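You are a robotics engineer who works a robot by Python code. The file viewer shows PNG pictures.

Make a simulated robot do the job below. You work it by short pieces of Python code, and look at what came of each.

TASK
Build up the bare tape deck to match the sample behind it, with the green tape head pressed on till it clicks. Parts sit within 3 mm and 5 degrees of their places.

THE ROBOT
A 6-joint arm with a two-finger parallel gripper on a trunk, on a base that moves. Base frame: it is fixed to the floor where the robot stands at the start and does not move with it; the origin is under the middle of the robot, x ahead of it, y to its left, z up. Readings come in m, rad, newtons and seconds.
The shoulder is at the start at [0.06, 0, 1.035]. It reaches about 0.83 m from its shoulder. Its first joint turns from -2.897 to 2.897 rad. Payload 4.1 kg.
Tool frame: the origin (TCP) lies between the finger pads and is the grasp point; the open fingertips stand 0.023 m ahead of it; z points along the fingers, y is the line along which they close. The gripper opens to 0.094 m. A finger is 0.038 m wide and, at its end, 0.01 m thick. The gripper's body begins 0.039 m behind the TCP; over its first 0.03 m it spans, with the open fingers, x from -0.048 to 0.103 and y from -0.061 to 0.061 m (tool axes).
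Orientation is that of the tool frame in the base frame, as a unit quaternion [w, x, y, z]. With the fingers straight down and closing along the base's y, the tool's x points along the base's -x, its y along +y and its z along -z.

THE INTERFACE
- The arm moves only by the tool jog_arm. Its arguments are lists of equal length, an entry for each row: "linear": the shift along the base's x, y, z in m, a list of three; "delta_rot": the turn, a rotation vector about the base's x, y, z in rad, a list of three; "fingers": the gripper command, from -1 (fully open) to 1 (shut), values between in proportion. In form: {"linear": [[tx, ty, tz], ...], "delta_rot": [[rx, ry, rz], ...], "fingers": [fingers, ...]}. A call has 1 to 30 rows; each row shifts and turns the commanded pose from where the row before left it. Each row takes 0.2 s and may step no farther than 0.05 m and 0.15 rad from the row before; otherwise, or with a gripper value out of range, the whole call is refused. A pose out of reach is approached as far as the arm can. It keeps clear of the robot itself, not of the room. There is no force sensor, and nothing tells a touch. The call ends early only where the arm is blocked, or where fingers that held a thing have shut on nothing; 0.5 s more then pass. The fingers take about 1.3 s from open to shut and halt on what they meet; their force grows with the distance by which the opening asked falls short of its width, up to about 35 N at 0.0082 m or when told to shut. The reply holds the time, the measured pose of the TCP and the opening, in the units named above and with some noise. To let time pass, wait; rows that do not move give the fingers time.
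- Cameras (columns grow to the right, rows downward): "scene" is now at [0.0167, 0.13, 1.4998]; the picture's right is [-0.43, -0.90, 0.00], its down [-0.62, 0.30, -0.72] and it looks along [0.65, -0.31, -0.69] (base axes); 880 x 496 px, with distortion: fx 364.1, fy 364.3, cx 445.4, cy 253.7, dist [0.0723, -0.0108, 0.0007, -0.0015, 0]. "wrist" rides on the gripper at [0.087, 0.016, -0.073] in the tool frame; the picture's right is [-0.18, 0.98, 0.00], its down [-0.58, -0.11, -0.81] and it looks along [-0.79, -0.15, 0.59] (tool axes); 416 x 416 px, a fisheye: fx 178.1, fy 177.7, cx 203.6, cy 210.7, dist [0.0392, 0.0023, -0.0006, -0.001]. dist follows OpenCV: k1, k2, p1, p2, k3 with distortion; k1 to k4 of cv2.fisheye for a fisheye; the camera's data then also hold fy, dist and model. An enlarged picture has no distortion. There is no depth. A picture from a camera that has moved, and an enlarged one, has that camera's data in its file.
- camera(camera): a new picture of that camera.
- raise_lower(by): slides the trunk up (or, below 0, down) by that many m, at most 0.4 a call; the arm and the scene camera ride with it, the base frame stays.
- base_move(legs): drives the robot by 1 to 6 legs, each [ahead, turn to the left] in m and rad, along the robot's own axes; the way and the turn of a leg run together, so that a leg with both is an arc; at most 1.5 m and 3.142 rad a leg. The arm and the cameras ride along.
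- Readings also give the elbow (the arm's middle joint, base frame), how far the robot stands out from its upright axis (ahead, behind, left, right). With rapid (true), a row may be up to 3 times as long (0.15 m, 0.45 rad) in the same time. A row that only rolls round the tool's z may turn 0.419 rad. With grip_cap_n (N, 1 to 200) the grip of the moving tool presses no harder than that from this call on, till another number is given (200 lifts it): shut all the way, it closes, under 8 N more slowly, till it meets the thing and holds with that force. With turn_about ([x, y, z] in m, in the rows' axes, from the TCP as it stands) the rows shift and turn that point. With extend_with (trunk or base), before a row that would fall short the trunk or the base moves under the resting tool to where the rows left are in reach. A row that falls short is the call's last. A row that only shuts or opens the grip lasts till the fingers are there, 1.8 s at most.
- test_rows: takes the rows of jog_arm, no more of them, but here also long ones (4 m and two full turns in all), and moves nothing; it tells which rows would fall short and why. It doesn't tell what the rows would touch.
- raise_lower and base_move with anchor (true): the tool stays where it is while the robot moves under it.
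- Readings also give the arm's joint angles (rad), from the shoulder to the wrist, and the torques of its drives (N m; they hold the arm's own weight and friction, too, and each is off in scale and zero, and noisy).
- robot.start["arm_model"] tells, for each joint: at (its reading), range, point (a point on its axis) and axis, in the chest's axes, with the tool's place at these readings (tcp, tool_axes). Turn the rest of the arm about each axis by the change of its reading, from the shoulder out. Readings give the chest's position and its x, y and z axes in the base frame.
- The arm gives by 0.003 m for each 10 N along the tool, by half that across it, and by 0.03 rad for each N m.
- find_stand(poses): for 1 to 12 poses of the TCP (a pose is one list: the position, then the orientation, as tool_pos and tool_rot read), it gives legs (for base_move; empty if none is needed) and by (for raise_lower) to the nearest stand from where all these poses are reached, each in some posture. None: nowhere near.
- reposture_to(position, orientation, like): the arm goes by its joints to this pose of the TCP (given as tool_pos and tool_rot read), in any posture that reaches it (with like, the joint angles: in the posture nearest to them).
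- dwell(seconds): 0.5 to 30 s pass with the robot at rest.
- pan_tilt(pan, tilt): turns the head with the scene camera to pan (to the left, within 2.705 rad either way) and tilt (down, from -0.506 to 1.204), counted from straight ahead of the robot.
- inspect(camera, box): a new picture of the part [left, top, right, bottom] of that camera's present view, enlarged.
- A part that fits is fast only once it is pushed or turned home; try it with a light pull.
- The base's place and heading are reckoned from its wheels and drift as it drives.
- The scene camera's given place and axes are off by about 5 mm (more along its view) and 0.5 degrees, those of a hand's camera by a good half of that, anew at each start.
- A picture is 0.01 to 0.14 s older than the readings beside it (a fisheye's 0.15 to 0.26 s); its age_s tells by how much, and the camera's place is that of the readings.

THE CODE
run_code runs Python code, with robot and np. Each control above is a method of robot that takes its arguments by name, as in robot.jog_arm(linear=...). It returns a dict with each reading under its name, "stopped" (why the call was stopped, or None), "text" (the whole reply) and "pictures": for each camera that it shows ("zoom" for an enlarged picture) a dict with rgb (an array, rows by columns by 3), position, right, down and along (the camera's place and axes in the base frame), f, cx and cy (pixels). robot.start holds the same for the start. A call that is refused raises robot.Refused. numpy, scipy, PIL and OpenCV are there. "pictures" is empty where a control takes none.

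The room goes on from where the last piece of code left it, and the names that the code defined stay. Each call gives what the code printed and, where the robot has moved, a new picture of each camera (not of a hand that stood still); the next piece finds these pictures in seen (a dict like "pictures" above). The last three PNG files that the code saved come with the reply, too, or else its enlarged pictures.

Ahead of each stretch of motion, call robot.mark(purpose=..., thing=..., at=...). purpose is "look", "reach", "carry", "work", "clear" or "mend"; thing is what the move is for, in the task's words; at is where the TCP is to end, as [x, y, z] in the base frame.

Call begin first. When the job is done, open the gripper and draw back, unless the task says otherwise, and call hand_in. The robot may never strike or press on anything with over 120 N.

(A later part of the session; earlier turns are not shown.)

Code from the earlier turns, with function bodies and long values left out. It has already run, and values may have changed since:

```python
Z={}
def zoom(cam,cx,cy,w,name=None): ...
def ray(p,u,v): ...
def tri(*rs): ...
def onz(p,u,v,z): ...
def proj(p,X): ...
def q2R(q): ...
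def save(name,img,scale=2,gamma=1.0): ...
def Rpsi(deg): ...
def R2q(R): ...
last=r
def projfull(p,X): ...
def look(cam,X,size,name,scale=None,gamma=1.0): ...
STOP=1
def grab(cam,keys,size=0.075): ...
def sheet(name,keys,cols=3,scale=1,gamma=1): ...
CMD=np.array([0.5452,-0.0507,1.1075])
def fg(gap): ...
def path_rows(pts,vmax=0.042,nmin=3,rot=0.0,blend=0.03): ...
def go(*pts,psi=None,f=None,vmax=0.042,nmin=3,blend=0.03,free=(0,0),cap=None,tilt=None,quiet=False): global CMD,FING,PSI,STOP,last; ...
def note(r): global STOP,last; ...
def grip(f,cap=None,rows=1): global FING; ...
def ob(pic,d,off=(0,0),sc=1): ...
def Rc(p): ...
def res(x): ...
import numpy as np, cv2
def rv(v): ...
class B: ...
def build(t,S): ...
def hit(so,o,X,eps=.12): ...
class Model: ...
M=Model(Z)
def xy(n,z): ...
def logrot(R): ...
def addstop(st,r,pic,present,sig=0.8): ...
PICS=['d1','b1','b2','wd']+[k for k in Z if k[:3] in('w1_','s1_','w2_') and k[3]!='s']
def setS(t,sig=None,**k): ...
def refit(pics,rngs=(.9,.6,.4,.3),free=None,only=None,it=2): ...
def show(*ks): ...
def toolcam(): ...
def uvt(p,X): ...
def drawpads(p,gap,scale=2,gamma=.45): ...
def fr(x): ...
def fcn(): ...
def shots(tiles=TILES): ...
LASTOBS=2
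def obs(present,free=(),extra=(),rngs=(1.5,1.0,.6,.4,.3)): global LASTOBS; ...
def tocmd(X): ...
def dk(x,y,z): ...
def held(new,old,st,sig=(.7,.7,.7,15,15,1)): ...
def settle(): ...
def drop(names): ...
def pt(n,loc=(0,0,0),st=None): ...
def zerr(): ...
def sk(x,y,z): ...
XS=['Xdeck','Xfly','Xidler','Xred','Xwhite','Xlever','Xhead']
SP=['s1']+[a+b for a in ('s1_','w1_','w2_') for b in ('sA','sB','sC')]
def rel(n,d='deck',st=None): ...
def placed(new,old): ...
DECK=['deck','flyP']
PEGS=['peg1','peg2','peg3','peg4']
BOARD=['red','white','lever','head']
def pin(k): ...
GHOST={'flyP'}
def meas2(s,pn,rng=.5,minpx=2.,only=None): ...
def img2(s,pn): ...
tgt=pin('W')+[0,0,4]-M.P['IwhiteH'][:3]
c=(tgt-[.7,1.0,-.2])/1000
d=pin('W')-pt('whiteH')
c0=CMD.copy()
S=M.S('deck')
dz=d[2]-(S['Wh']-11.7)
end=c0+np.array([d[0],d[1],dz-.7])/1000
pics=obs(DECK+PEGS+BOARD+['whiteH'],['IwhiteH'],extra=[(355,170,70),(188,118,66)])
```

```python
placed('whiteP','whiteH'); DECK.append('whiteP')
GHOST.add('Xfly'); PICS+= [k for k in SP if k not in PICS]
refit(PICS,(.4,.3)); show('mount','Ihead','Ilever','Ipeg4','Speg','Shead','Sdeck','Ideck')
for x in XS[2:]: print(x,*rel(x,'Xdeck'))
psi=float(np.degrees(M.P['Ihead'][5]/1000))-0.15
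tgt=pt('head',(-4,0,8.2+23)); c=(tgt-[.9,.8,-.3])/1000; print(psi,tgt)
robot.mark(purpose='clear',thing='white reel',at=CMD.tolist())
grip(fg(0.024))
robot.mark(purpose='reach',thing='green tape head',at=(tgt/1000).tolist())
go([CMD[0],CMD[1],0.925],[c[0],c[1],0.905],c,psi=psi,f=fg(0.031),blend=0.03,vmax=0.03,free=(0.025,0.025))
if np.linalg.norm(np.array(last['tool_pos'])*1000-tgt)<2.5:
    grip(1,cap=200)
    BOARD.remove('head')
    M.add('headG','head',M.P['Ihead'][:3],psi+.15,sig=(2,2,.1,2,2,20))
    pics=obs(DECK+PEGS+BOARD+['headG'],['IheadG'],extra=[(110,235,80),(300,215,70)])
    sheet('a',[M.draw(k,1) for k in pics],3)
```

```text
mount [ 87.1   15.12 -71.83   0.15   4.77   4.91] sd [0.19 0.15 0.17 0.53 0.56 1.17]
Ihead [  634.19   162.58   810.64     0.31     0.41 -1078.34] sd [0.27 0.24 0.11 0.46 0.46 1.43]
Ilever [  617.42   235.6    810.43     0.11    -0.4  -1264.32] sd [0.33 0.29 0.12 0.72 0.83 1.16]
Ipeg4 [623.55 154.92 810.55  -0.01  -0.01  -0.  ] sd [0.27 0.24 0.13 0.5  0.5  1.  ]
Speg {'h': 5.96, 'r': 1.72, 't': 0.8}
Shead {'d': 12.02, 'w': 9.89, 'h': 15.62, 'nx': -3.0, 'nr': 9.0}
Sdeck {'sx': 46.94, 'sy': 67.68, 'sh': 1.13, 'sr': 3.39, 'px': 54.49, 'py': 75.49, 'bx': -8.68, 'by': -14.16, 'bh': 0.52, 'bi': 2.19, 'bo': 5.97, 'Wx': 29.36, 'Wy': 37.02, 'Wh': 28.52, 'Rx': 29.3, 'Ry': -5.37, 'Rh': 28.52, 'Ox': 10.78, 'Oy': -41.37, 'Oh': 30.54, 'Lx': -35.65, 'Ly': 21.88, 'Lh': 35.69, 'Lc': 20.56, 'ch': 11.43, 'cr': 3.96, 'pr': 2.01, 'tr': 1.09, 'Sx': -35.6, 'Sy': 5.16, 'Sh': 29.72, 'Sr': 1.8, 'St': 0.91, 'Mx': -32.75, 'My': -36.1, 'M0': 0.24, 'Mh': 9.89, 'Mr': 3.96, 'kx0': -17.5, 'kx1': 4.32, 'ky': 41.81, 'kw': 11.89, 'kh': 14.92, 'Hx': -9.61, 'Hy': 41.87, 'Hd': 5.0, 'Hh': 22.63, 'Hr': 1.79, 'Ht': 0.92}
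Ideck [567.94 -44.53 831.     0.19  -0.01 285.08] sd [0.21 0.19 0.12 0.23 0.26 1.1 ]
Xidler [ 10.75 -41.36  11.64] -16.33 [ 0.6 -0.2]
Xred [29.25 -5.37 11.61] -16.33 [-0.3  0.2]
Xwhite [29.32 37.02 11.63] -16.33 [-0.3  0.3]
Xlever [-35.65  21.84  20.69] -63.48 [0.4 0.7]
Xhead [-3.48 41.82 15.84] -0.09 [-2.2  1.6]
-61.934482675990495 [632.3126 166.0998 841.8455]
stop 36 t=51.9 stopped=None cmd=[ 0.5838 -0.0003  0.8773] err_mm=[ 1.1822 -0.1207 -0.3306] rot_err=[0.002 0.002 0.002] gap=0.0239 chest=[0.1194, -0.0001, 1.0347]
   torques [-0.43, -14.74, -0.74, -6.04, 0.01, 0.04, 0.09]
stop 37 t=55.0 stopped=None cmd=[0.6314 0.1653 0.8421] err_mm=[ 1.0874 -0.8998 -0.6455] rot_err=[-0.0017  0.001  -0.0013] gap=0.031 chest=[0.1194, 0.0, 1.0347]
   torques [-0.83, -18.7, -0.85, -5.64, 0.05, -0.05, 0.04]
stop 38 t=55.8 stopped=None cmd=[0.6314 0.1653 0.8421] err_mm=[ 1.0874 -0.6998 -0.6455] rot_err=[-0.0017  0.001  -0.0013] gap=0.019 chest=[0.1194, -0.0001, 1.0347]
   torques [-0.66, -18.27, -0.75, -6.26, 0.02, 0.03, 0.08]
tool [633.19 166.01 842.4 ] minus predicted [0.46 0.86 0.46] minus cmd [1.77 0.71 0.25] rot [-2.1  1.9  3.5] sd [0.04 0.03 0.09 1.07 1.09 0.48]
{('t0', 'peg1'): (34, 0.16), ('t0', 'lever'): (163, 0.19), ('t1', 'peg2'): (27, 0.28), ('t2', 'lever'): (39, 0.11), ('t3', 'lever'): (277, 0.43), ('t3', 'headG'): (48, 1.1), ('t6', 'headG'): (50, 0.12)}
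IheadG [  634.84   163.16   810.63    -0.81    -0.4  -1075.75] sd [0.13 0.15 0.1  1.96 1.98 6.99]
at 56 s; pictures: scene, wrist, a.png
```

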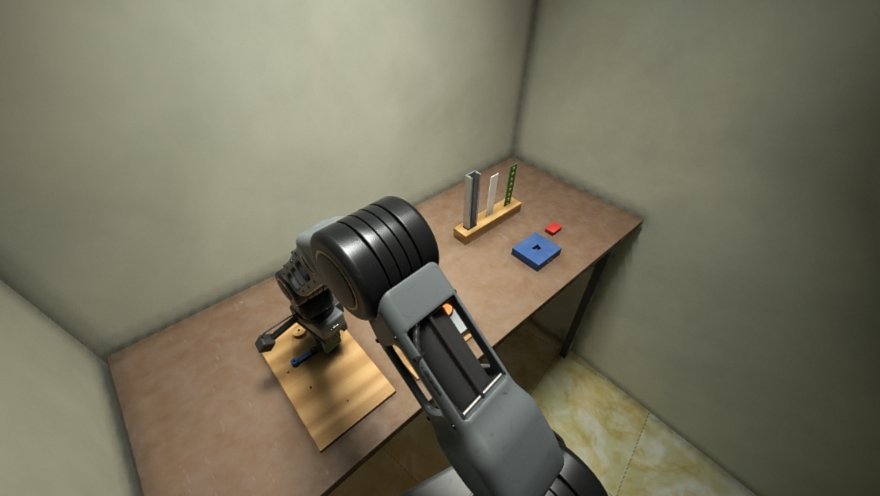

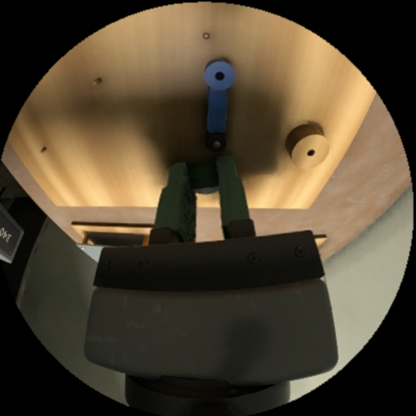

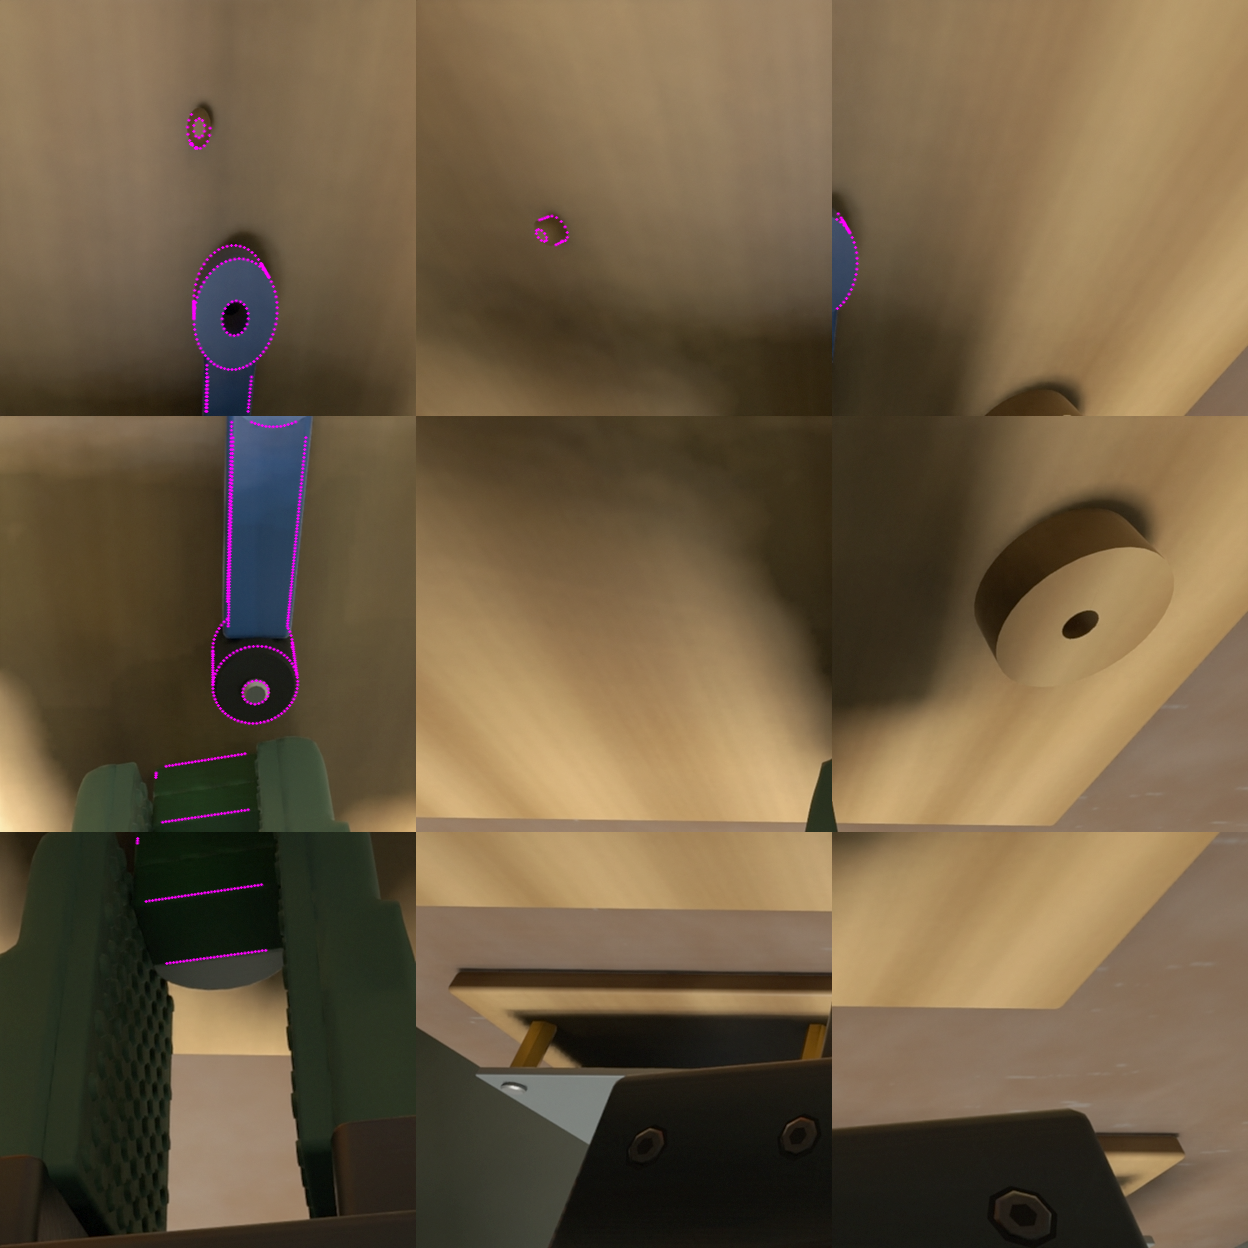

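```python
held('headH','headG',LASTOBS,sig=(.25,.15,.15,3,3,5))
def hpin():
    S=M.S('deck'); return dk(S['Hx'],S['Hy'],S['Hh'])
yd=float(np.degrees(M.P['Ideck'][5]/1000)); psi=yd-np.degrees((M.P['IheadH'][5]+2.8)/1000)
off=rv([0,0,np.radians(psi)*1000])@(M.P['IheadH'][:3]+[-6.1,0,0])
tgt=hpin()+[0,0,4]-off; c=(tgt-[1.0,.6,-.3])/1000; print(psi,tgt)
robot.mark(purpose='carry',thing='green tape head',at=(tgt/1000).tolist())
go([CMD[0],CMD[1],0.912],[c[0],c[1],0.93],c,psi=float(psi),blend=0.03,vmax=0.03,free=(0.025,0.02)); settle()
pics=obs(DECK+PEGS+BOARD+['headH'],['IheadH','IwhiteP'],extra=[(130,205,70),(315,185,70)])
print('left',hpin()-pt('headH',(-6.1,0,0)),'head',rel('headH'),'white',rel('whiteP'))
sheet('a',[M.draw(k,1) for k in pics],3);sheet('b',[M.draw(k,2,.6) for k in (pics[3],pics[6])],2)
```

```text
headH [  3.26   0.19 -31.77   2.62   0.12   1.71]
16.07586125989355 [549.7269  -6.4516 889.4161]
stop 39 t=59.6 stopped=None cmd=[ 0.5487 -0.0071  0.8897] err_mm=[ 1.3731  0.0516 -0.8161] rot_err=[-0.0017 -0.0023 -0.0036] gap=0.019 chest=[0.1194, -0.0001, 1.0347]
   torques [-0.18, -13.45, -0.64, -5.51, 0.1, -0.04, 0.07]
stop 40 t=60.1 stopped=None cmd=[ 0.5487 -0.0071  0.8897] err_mm=[ 1.3731  0.0516 -0.7161] rot_err=[-0.0017 -0.0023 -0.0036] gap=0.019 chest=[0.1194, -0.0001, 1.0347]
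   torques [-0.63, -13.84, -0.75, -5.7, 0.02, 0.08, 0.05]
tool [549.75  -7.31 888.92] minus predicted [-0.75 -0.97 -1.04] minus cmd [ 1.02 -0.26 -0.79] rot [ 1.1 -3.5  0.5] sd [0.03 0.02 0.03 0.16 0.58 0.13]
{('t0', 'deck'): (30, 0.04), ('t1', 'deck'): (54, 0.3), ('t2', 'deck'): (23, 0.96), ('t3', 'deck'): (411, 0.24), ('t3', 'headH'): (44, 0.63), ('t4', 'deck'): (235, 0.26), ('t4', 'idlerP'): (339, 0.15), ('t4', 'redP'): (37, 0.21), ('t5', 'peg4'): (20, 0.16), ('t5', 'lever'): (44, 0.34), ('t6', 'whiteP'): (56, 0.21), ('t6', 'headH'): (67, 1.18), ('t7', 'deck'): (23, 0.48), ('t7', 'idlerP'): (453, 0.17), ('t7', 'redP'): (55, 0.27), ('t8', 'peg4'): (19, 0.16), ('t8', 'lever'): (127, 0.22)}
IheadH [  3.5    0.01 -31.58   3.93   8.99  -0.42] sd [0.11 0.09 0.11 2.8  2.53 3.93]
IwhiteP [585.37  -0.57 842.69   0.32  -0.53  -0.04] sd [0.41 0.14 0.32 4.62 4.19 1.  ]
left [-0.4109  0.9283 -3.7488] head (array([-3.38, 40.83, 26.35]), -0.26, array([ 5.4, -3.8])) white (array([29.09, 37.29, 11.68]), -16.34, array([-0.5,  0. ]))
at 60 s; pictures: scene, wrist, a.png, b.png
```

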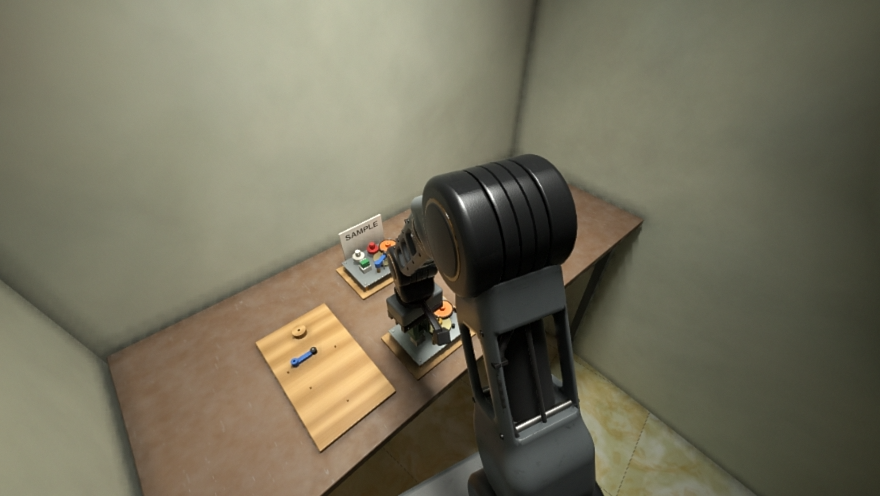

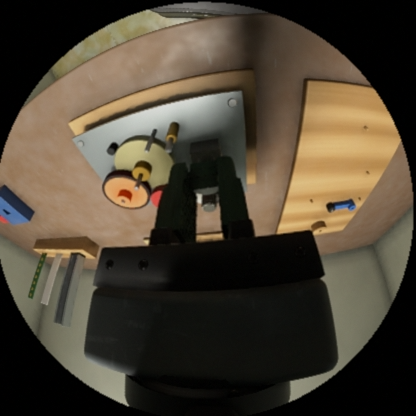

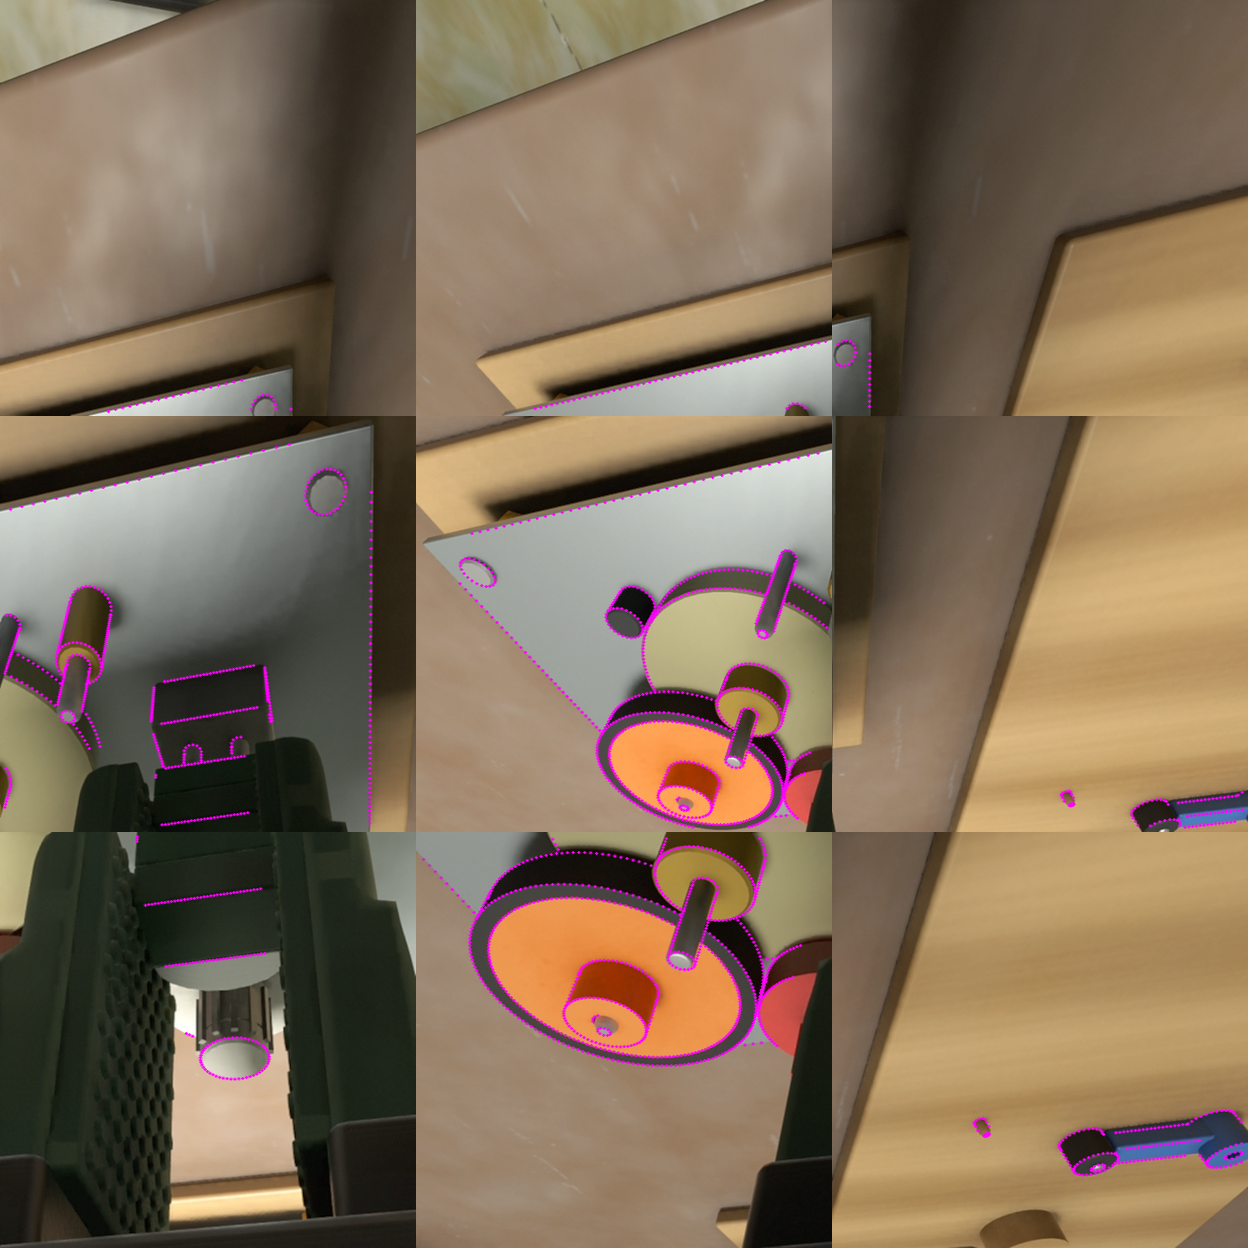

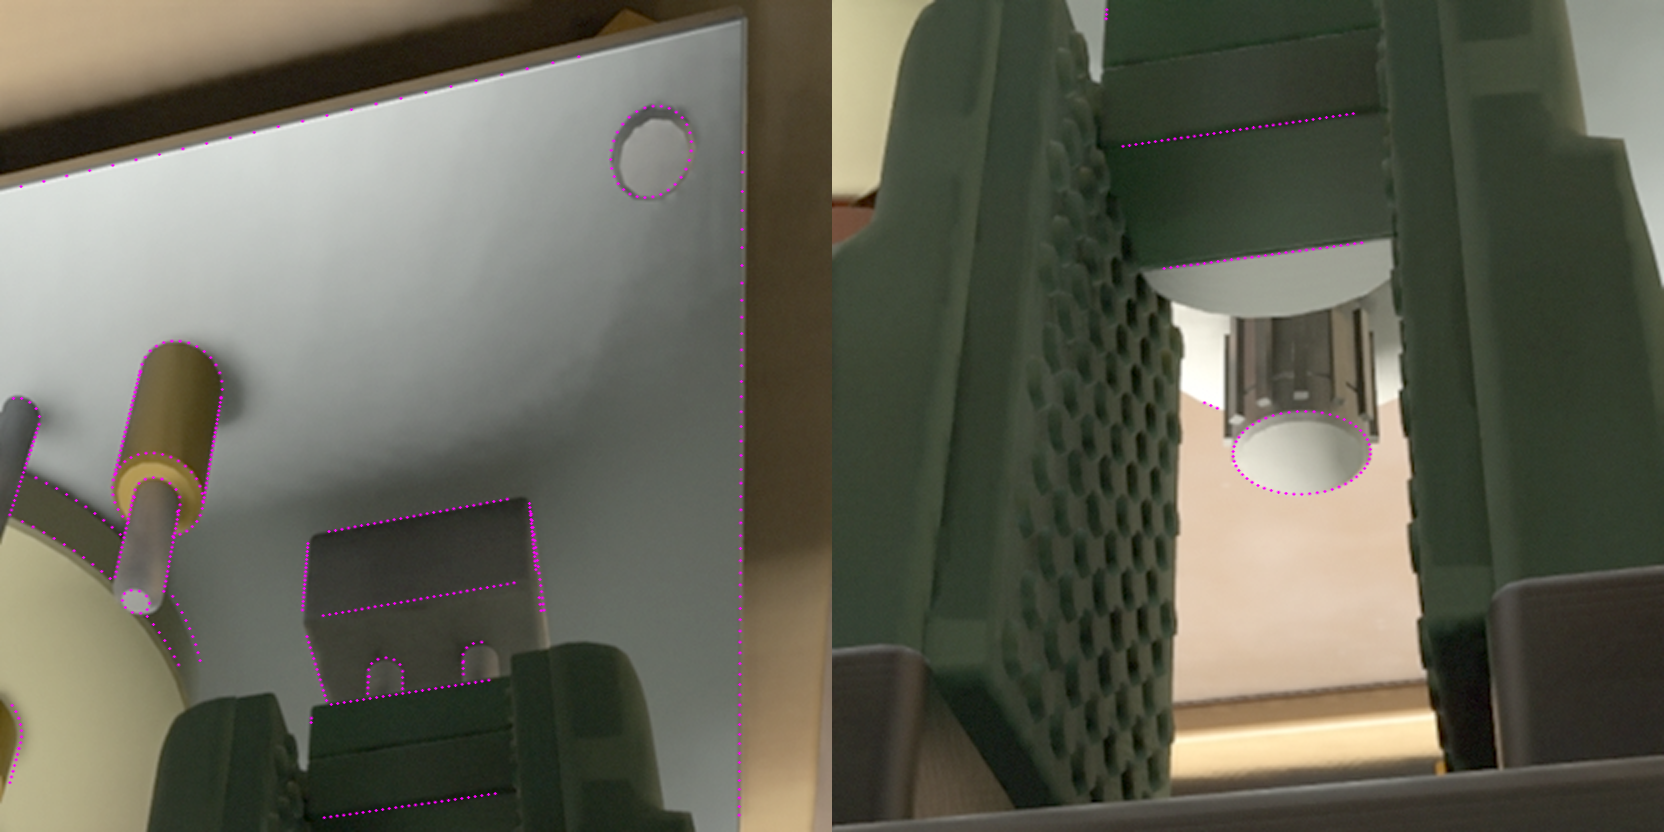

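```python
d=hpin()-pt('headH',(-6.1,0,0)); d[:2]=[-.3,1.05]
c0=CMD.copy(); S=M.S('deck'); dz=d[2]-(S['Hh']-15.2)
SEAT=c0+np.array([d[0],d[1],dz])/1000
robot.mark(purpose='carry',thing='green tape head',at=SEAT.tolist())
go(c0+np.array([d[0],d[1],-1])/1000,c0+np.array([d[0],d[1],d[2]-4])/1000,vmax=0.003,blend=0.0005)
if zerr()<1.3:
    robot.mark(purpose='work',thing='green tape head',at=SEAT.tolist())
    go(SEAT-[0,0,0.005],vmax=0.003)
settle()
EX=[(130,205,70),(315,195,70)]
def headobs():
    n='headH%d'%STOP; M.inst[n]=('head','tool'); M.par('I'+n,M.P['I'+HH[-1]].copy(),np.array([.3,.15,1.5,3,20,5.])); HH.append(n)
    pics=obs(DECK+PEGS+BOARD+[n],['I'+n],extra=EX,rngs=(2,1.5,1,.6,.4,.3))
    print('head',rel(n),'if not slipped',rel('headH'),'sample',rel('Xhead','Xdeck'))
    sheet('b',[M.draw(k,2,.6) for k in (pics[3],pics[6])],2); return pics
HH=['headH']; pics=headobs()
```

```text
stop 41 t=61.4 stopped=None cmd=[ 0.5484 -0.006   0.882 ] err_mm=[ 1.2731  0.3016 -0.3673] rot_err=[-0.0017 -0.0023 -0.0036] gap=0.019 chest=[0.1194, -0.0001, 1.0347]
   torques [-0.47, -13.03, -0.75, -5.37, 0.14, 0.05, 0.07]
stop 42 t=62.5 stopped=None cmd=[ 0.5484 -0.006   0.8735] err_mm=[ 0.9731 -0.0984  4.3649] rot_err=[-0.0037 -0.0025 -0.0036] gap=0.019 chest=[0.1193, 0.0003, 1.0342]
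   torques [-1.77, -7.99, -0.68, -3.36, 0.35, -0.6, 0.07]
stop 43 t=63.0 stopped=None cmd=[ 0.5484 -0.006   0.8735] err_mm=[ 0.9731 -0.0984  4.2649] rot_err=[-0.0014 -0.0042 -0.0036] gap=0.019 chest=[0.1192, 0.0002, 1.034]
   torques [-1.73, -9.02, -0.65, -3.56, 0.38, -0.47, 0.1]
tool [549.38  -6.21 878.59] minus predicted [-0.07  0.05  5.85] minus cmd [ 0.95 -0.21  5.06] rot [ 0.2 -4.4  0.6] sd [0.03 0.02 0.03 0.2  0.55 0.14]
{('t0', 'deck'): (10, 0.06), ('t1', 'deck'): (38, 0.18), ('t2', 'deck'): (21, 1.24), ('t3', 'deck'): (327, 0.18), ('t3', 'headH43'): (43, 0.73), ('t4', 'deck'): (285, 0.2), ('t4', 'idlerP'): (250, 0.15), ('t4', 'redP'): (30, 0.42), ('t5', 'peg4'): (20, 0.2), ('t5', 'lever'): (9, 0.12), ('t6', 'whiteP'): (65, 0.36), ('t6', 'headH43'): (63, 0.08), ('t7', 'deck'): (15, 0.38), ('t7', 'idlerP'): (433, 0.18), ('t7', 'redP'): (50, 0.25), ('t8', 'peg4'): (18, 0.23), ('t8', 'lever'): (36, 0.19)}
IheadH43 [  3.37   0.09 -31.83   3.33  32.4    0.18] sd [0.23 0.1  0.21 2.79 3.92 4.01]
head (array([-3.53, 42.04, 15.77]), -0.21, array([28.2, -2.3])) if not slipped (array([-3.4 , 41.96, 16.02]), -0.25, array([ 4.7, -2.8])) sample (array([-3.48, 41.82, 15.84]), -0.09, array([-2.2,  1.6]))
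at 63 s; pictures: scene, wrist, b.png
```

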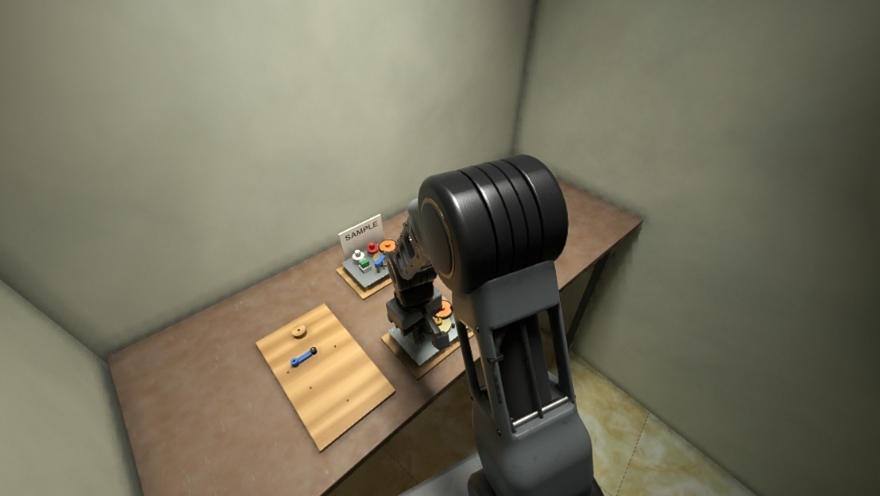

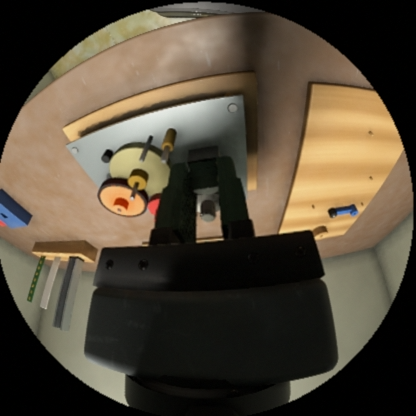

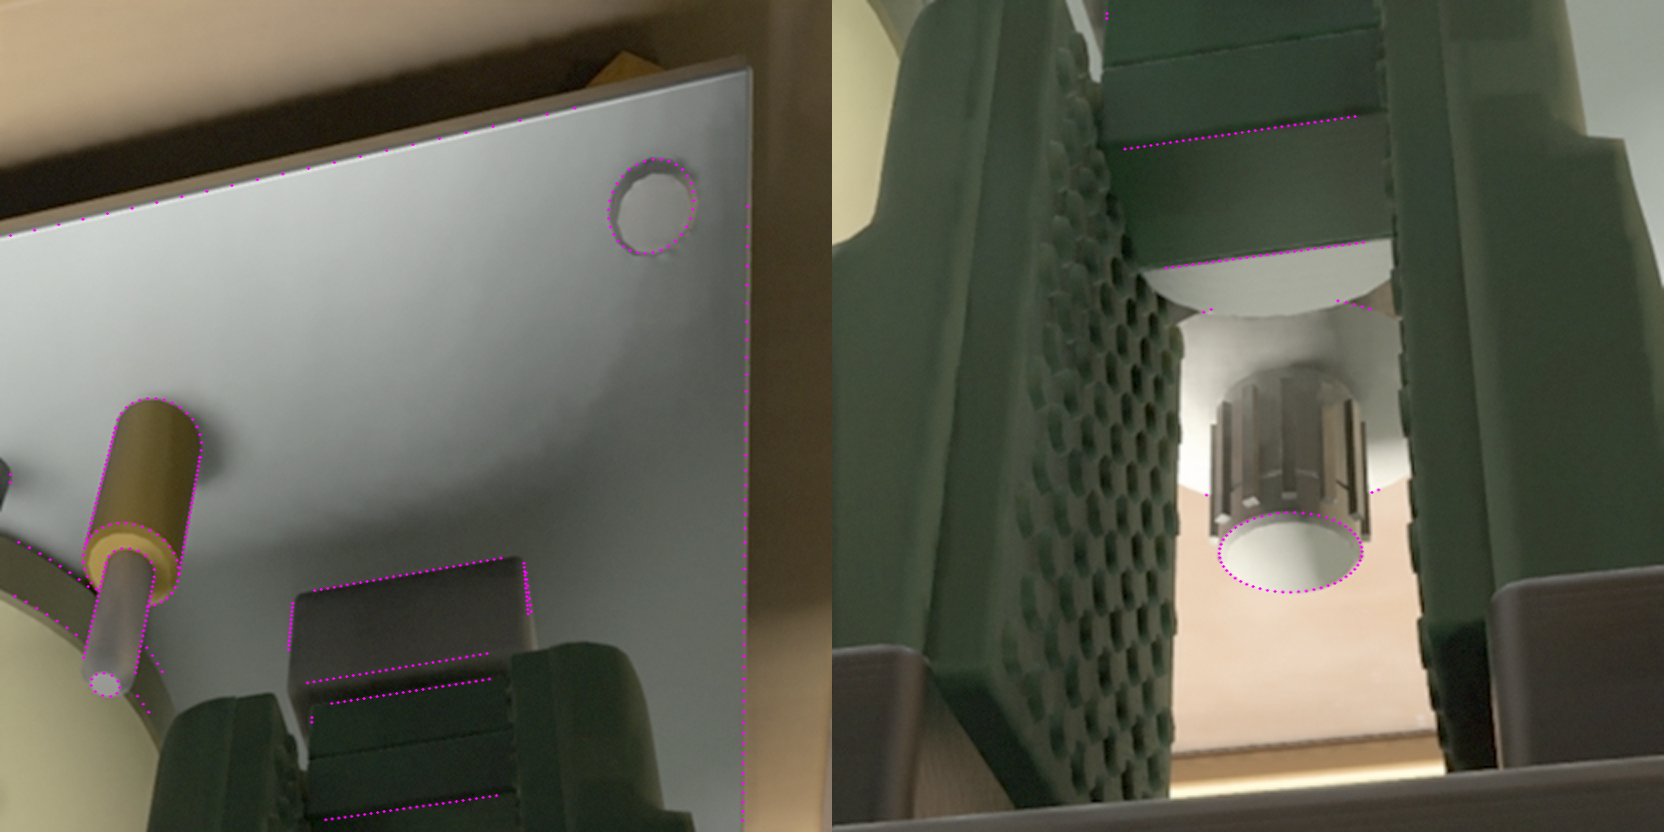

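```python
robot.mark(purpose='work',thing='green tape head',at=SEAT.tolist())
go(SEAT-[0,0,0.011],vmax=0.003); settle()
pics=headobs()
```

```text
stop 44 t=63.9 stopped=None cmd=[ 0.5484 -0.006   0.8675] err_mm=[ 1.8731 -0.4984  8.1649] rot_err=[ 0.0011 -0.0079 -0.0016] gap=0.019 chest=[0.1177, -0.0001, 1.0342]
   torques [-0.71, -3.79, -0.81, -1.5, 0.1, -0.58, 0.02]
stop 45 t=64.4 stopped=None cmd=[ 0.5484 -0.006   0.8675] err_mm=[ 1.8731 -0.4984  8.0649] rot_err=[-0.0011 -0.0062 -0.0016] gap=0.019 chest=[0.1177, -0.0001, 1.034]
   torques [-0.61, -4.69, -0.86, -1.27, 0.04, -0.67, 0.05]
tool [549.49  -6.19 877.07] minus predicted [0.11 0.02 4.47] minus cmd [ 1.06 -0.19  9.53] rot [ 0.9 -7.7  0.8] sd [0.03 0.02 0.03 0.2  0.53 0.14]
{('t0', 'deck'): (8, 0.01), ('t1', 'deck'): (37, 0.24), ('t2', 'deck'): (21, 0.65), ('t3', 'deck'): (329, 0.18), ('t3', 'headH45'): (42, 0.39), ('t4', 'deck'): (294, 0.22), ('t4', 'idlerP'): (248, 0.17), ('t4', 'redP'): (31, 0.35), ('t5', 'deck'): (9, 1.75), ('t5', 'peg4'): (17, 0.14), ('t5', 'lever'): (9, 0.12), ('t6', 'whiteP'): (64, 0.29), ('t6', 'headH45'): (60, 0.12), ('t7', 'deck'): (19, 0.36), ('t7', 'idlerP'): (434, 0.19), ('t7', 'redP'): (47, 0.28), ('t8', 'peg4'): (19, 0.26), ('t8', 'lever'): (35, 0.16)}
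IheadH45 [  2.79   0.09 -30.05   3.04  38.53   0.81] sd [0.18 0.15 0.18 2.79 3.33 4.  ]
head (array([-3.9 , 42.03, 16.02]), -0.16, array([30.9, -1.7])) if not slipped (array([-3.18, 41.94, 14.51]), -0.23, array([ 1.3, -2.5])) sample (array([-3.48, 41.82, 15.84]), -0.09, array([-2.2,  1.6]))
at 64 s; pictures: scene, wrist, b.png
```

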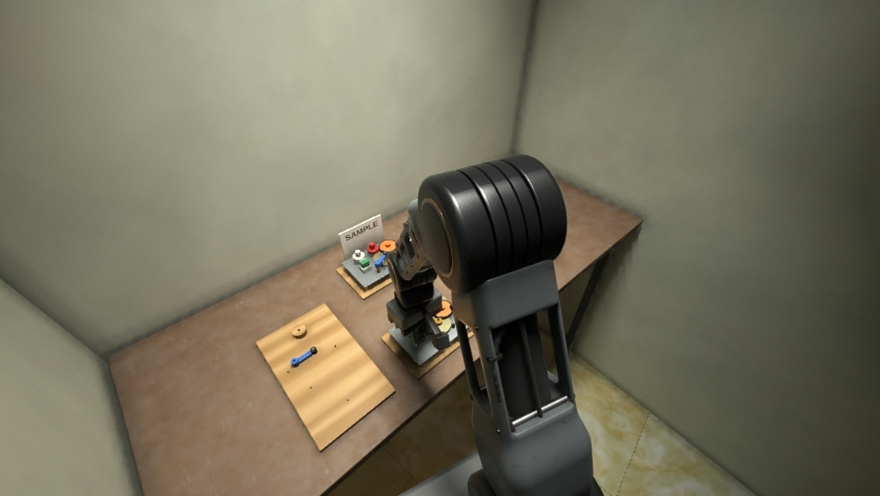

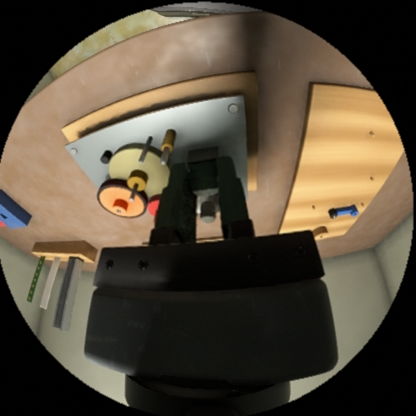

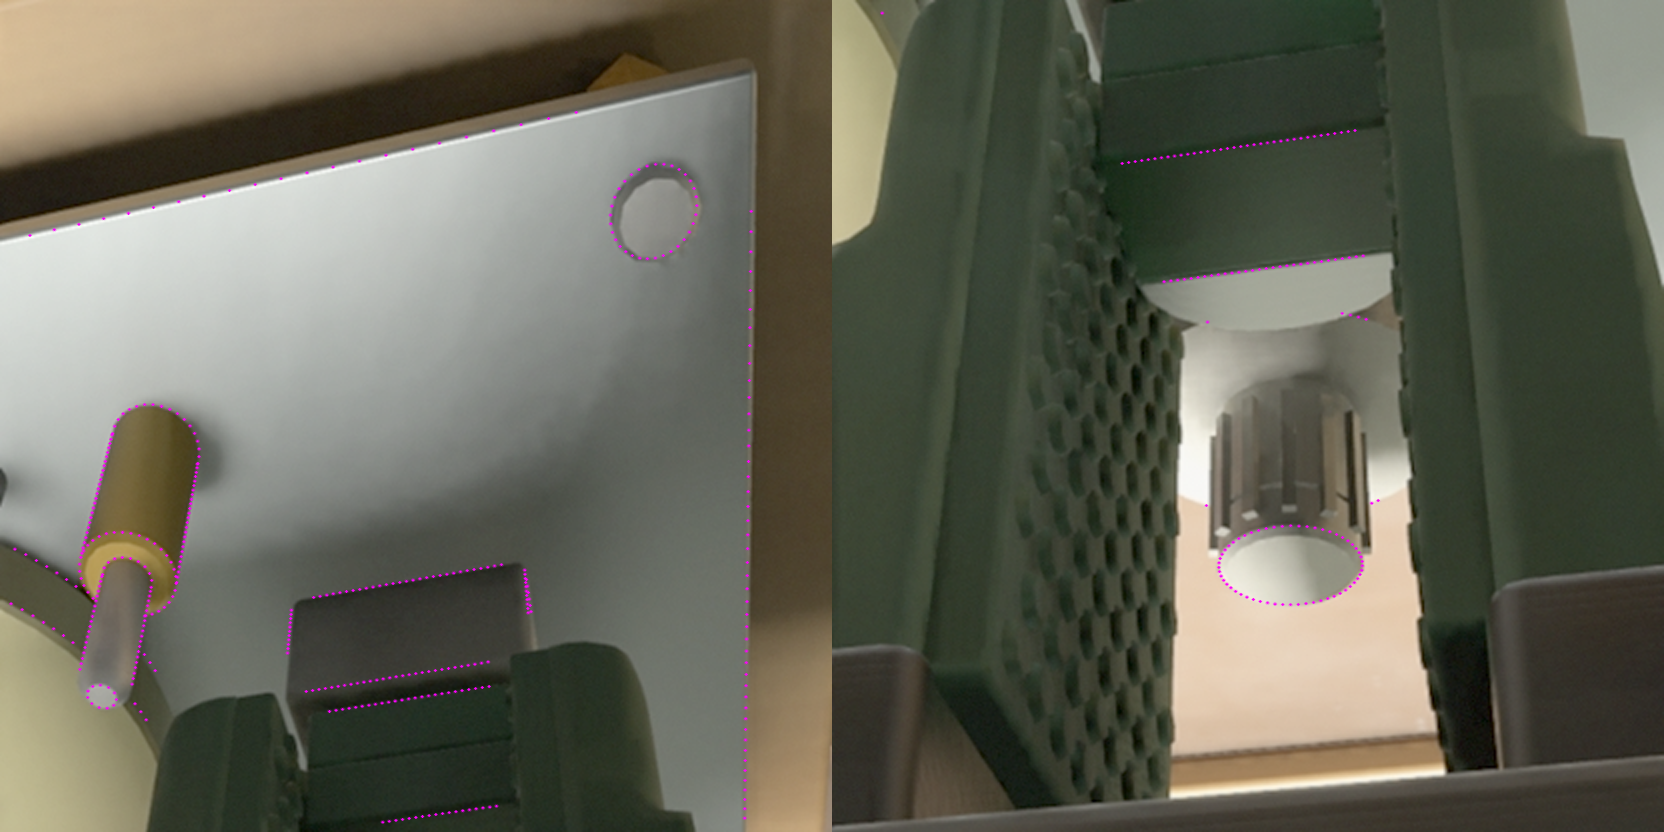

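```python
c=np.array([CMD[0],CMD[1],0.8807])
robot.mark(purpose='work',thing='green tape head',at=c.tolist())
go(c,vmax=0.004); settle()
pics=headobs()
```

```text
stop 46 t=65.8 stopped=None cmd=[ 0.5484 -0.006   0.8807] err_mm=[ 1.1731 -0.0984 -0.4   ] rot_err=[-0.0014 -0.0042 -0.0016] gap=0.019 chest=[0.1181, -0.0009, 1.036]
   torques [-0.6, -13.63, -0.52, -5.07, 0.19, 0.45, 0.07]
stop 47 t=66.3 stopped=None cmd=[ 0.5484 -0.006   0.8807] err_mm=[ 1.1731 -0.0984 -0.4   ] rot_err=[-0.0014 -0.0042 -0.0016] gap=0.019 chest=[0.1182, -0.0009, 1.036]
   torques [-0.97, -13.52, -0.76, -4.54, 0.17, 0.38, 0.09]
tool [549.04  -5.88 880.17] minus predicted [ -0.45   0.31 -10.06] minus cmd [ 0.61  0.12 -0.53] rot [ 0.2 -5.1  0.5] sd [0.03 0.02 0.03 0.19 0.55 0.14]
{('t0', 'deck'): (13, 0.06), ('t1', 'deck'): (39, 0.19), ('t2', 'deck'): (20, 0.99), ('t3', 'deck'): (334, 0.19), ('t3', 'headH47'): (42, 0.3), ('t4', 'deck'): (279, 0.2), ('t4', 'idlerP'): (265, 0.15), ('t4', 'redP'): (32, 0.32), ('t5', 'peg4'): (20, 0.14), ('t5', 'lever'): (9, 0.09), ('t6', 'whiteP'): (59, 0.34), ('t6', 'headH47'): (61, 0.06), ('t7', 'deck'): (16, 0.28), ('t7', 'idlerP'): (434, 0.17), ('t7', 'redP'): (52, 0.26), ('t8', 'peg4'): (19, 0.2), ('t8', 'lever'): (39, 0.15)}
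IheadH47 [  2.55   0.09 -29.82   2.91  39.62   1.14] sd [0.2  0.15 0.19 2.79 3.47 4.08]
head (array([-4.56, 42.46, 19.35]), -0.16, array([34.7, -1.7])) if not slipped (array([-3.61, 42.37, 17.6 ]), -0.25, array([ 4.1, -2.6])) sample (array([-3.48, 41.82, 15.84]), -0.09, array([-2.2,  1.6]))
at 66 s; pictures: scene, wrist, b.png
```

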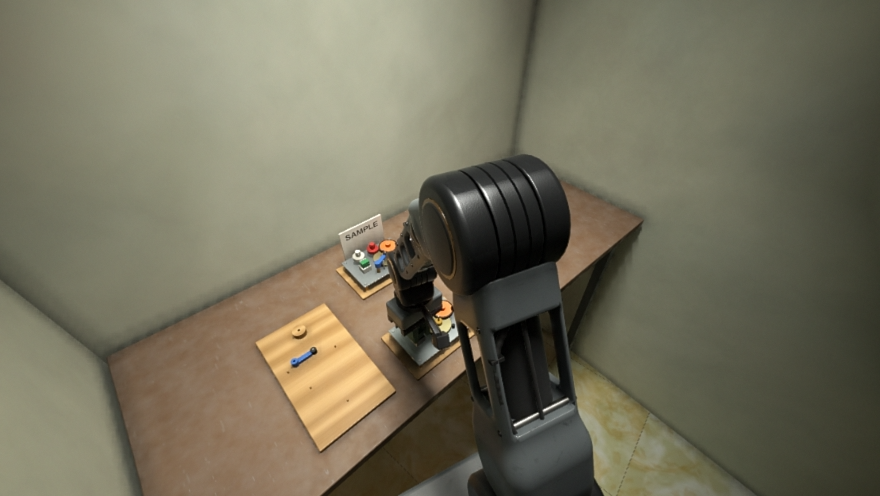

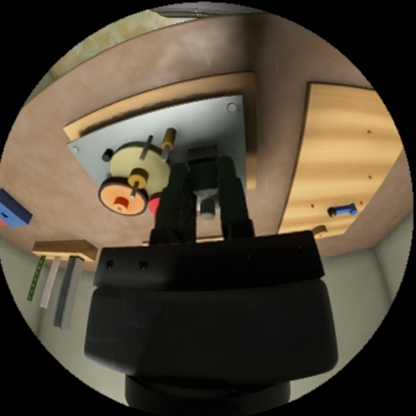

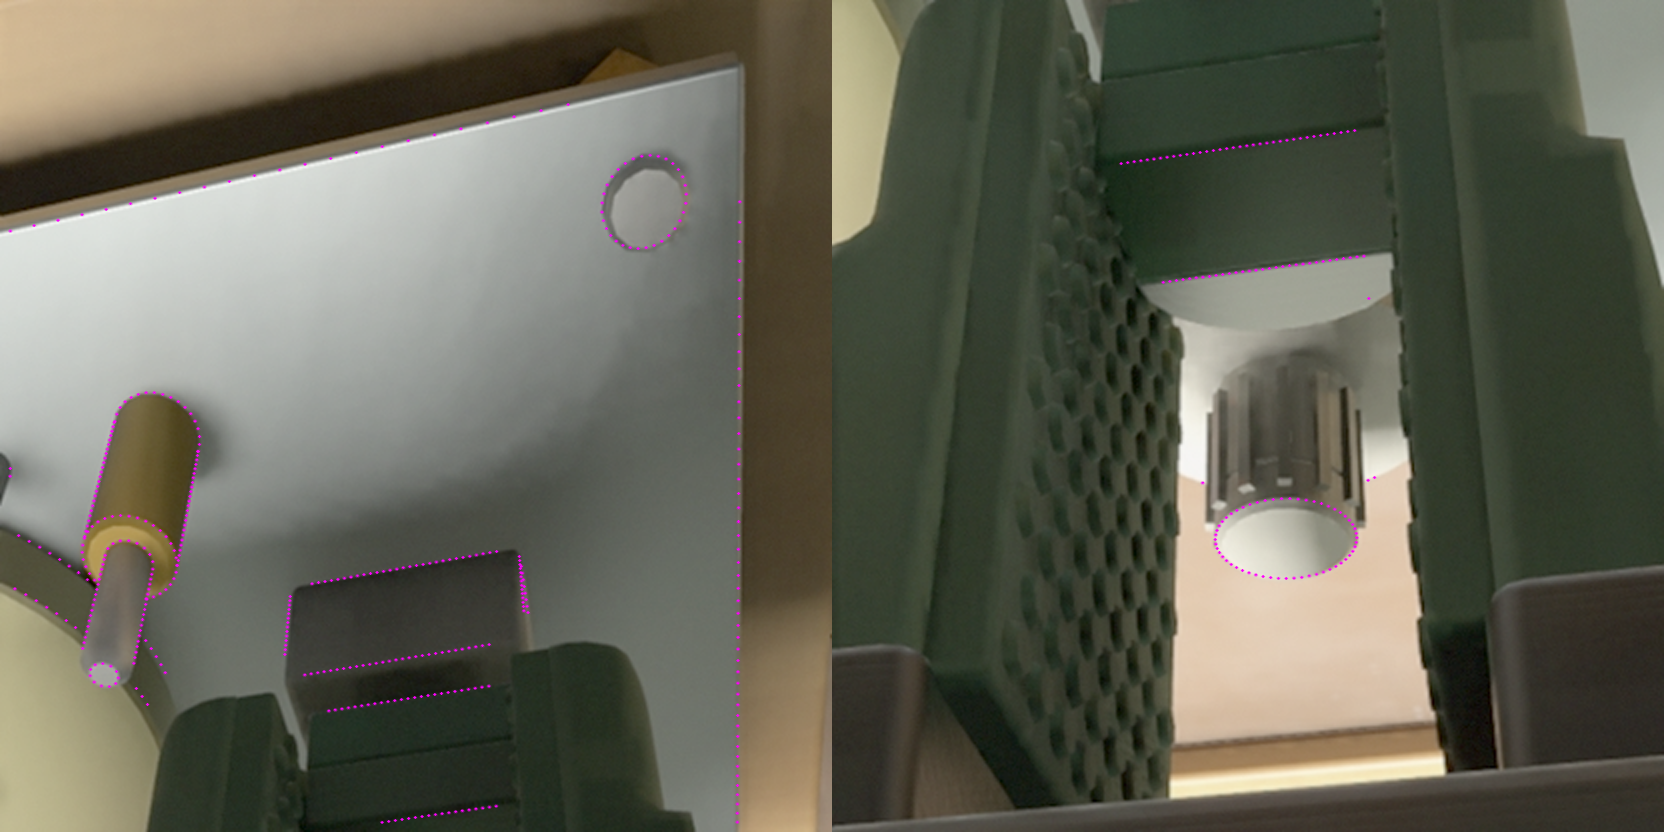

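```python
def crop(pn,X,half=70,scale=6,gamma=.8,draw=True):
    p=Z[pn]; u=M.uv(p,np.array(X)[None])[0][0]
    im=M.draw(pn,scale,gamma) if draw else cv2.resize((255*(p['rgb']/255.)**gamma).astype(np.uint8),None,fx=scale,fy=scale,interpolation=cv2.INTER_CUBIC)
    return cv2.getRectSubPix(im,(2*half*scale,2*half*scale),(float(u[0]*scale),float(u[1]*scale)))
X=pt('Xhead',(-6,0,4))
sheet('a',[crop('w2_sC',X,100,4),crop('w2_sB',X,100,4),crop('w1_sA',X,80,5),crop('s1_sA',X,133,3)],2)
for k in M.M:
    if k[1]=='Xhead':
        m=M.M[k]; r=M.res(k); b=M.arr('head')[0]
        print(k,{b.p[i][0]:round(float(np.median(r[m['I']==i])),2) for i in set(m['I'])})
```

```text
('s1', 'Xhead') {'gT0': -0.09, 'gV0': 0.34, 'gT1': 0.07, 'gT2': -0.03, 'gB2': 0.15, 'gV2': -0.26, 'gT3': -0.07, 'gB3': 0.2, 'gV3': 1.26}
('s1_sA', 'Xhead') {'gT0': -0.17, 'gV0': 0.39, 'gT1': -0.09, 'gT2': -0.12, 'gB2': 0.0, 'gV2': -0.31, 'gT3': 0.07, 'gB3': -0.11, 'gV3': 1.84}
('s1_sB', 'Xhead') {'gT0': -0.31, 'gV0': 0.43, 'gT1': -0.18, 'gT2': -0.14, 'gV2': -0.31, 'gT3': 0.11, 'gB3': 0.04, 'gV3': 1.85}
('s1_sC', 'Xhead') {'gT0': -0.25, 'gV0': 0.43, 'gT1': -0.13, 'gT2': -0.09, 'gB2': -0.04, 'gV2': -0.61, 'gT3': 0.12, 'gB3': -0.13, 'gV3': 1.7}
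('w1_sA', 'Xhead') {'gT0': -0.11, 'gV0': 0.07, 'gT1': 0.19, 'gT2': 0.41, 'gB2': 0.08, 'gV2': 0.12, 'gT3': -0.29, 'gB3': 0.21, 'gV3': 1.13}
('w1_sB', 'Xhead') {'gT0': -0.13, 'gV0': 0.03, 'gT1': 0.23, 'gT3': -0.32, 'gB3': 0.25}
('w1_sC', 'Xhead') {'gT0': -0.02, 'gV0': 0.01, 'gT1': 0.28, 'gT2': 0.33, 'gB2': -0.0, 'gV2': 0.24, 'gT3': -0.37, 'gB3': 0.19, 'gV3': 1.22}
('w2_sA', 'Xhead') {'gT0': -0.32, 'gV0': 0.64, 'gT1': -0.75, 'gT2': -0.52, 'gB2': 0.11, 'gV2': -0.49, 'gT3': -0.24, 'gB3': 0.34, 'gV3': -0.62}
('w2_sB', 'Xhead') {'gT0': -0.23, 'gV0': 0.02, 'gT1': -0.18, 'gT2': -0.61, 'gB2': 0.2, 'gV2': -1.59, 'gT3': -0.79, 'gB3': -0.18, 'gV3': -0.81}
('w2_sC', 'Xhead') {'gT0': -0.29, 'gT1': -0.65, 'gT2': -0.66, 'gB2': 0.04, 'gV2': -0.68, 'gT3': -0.51, 'gB3': -0.03, 'gV3': -1.36}
at 66 s; pictures: a.png
```

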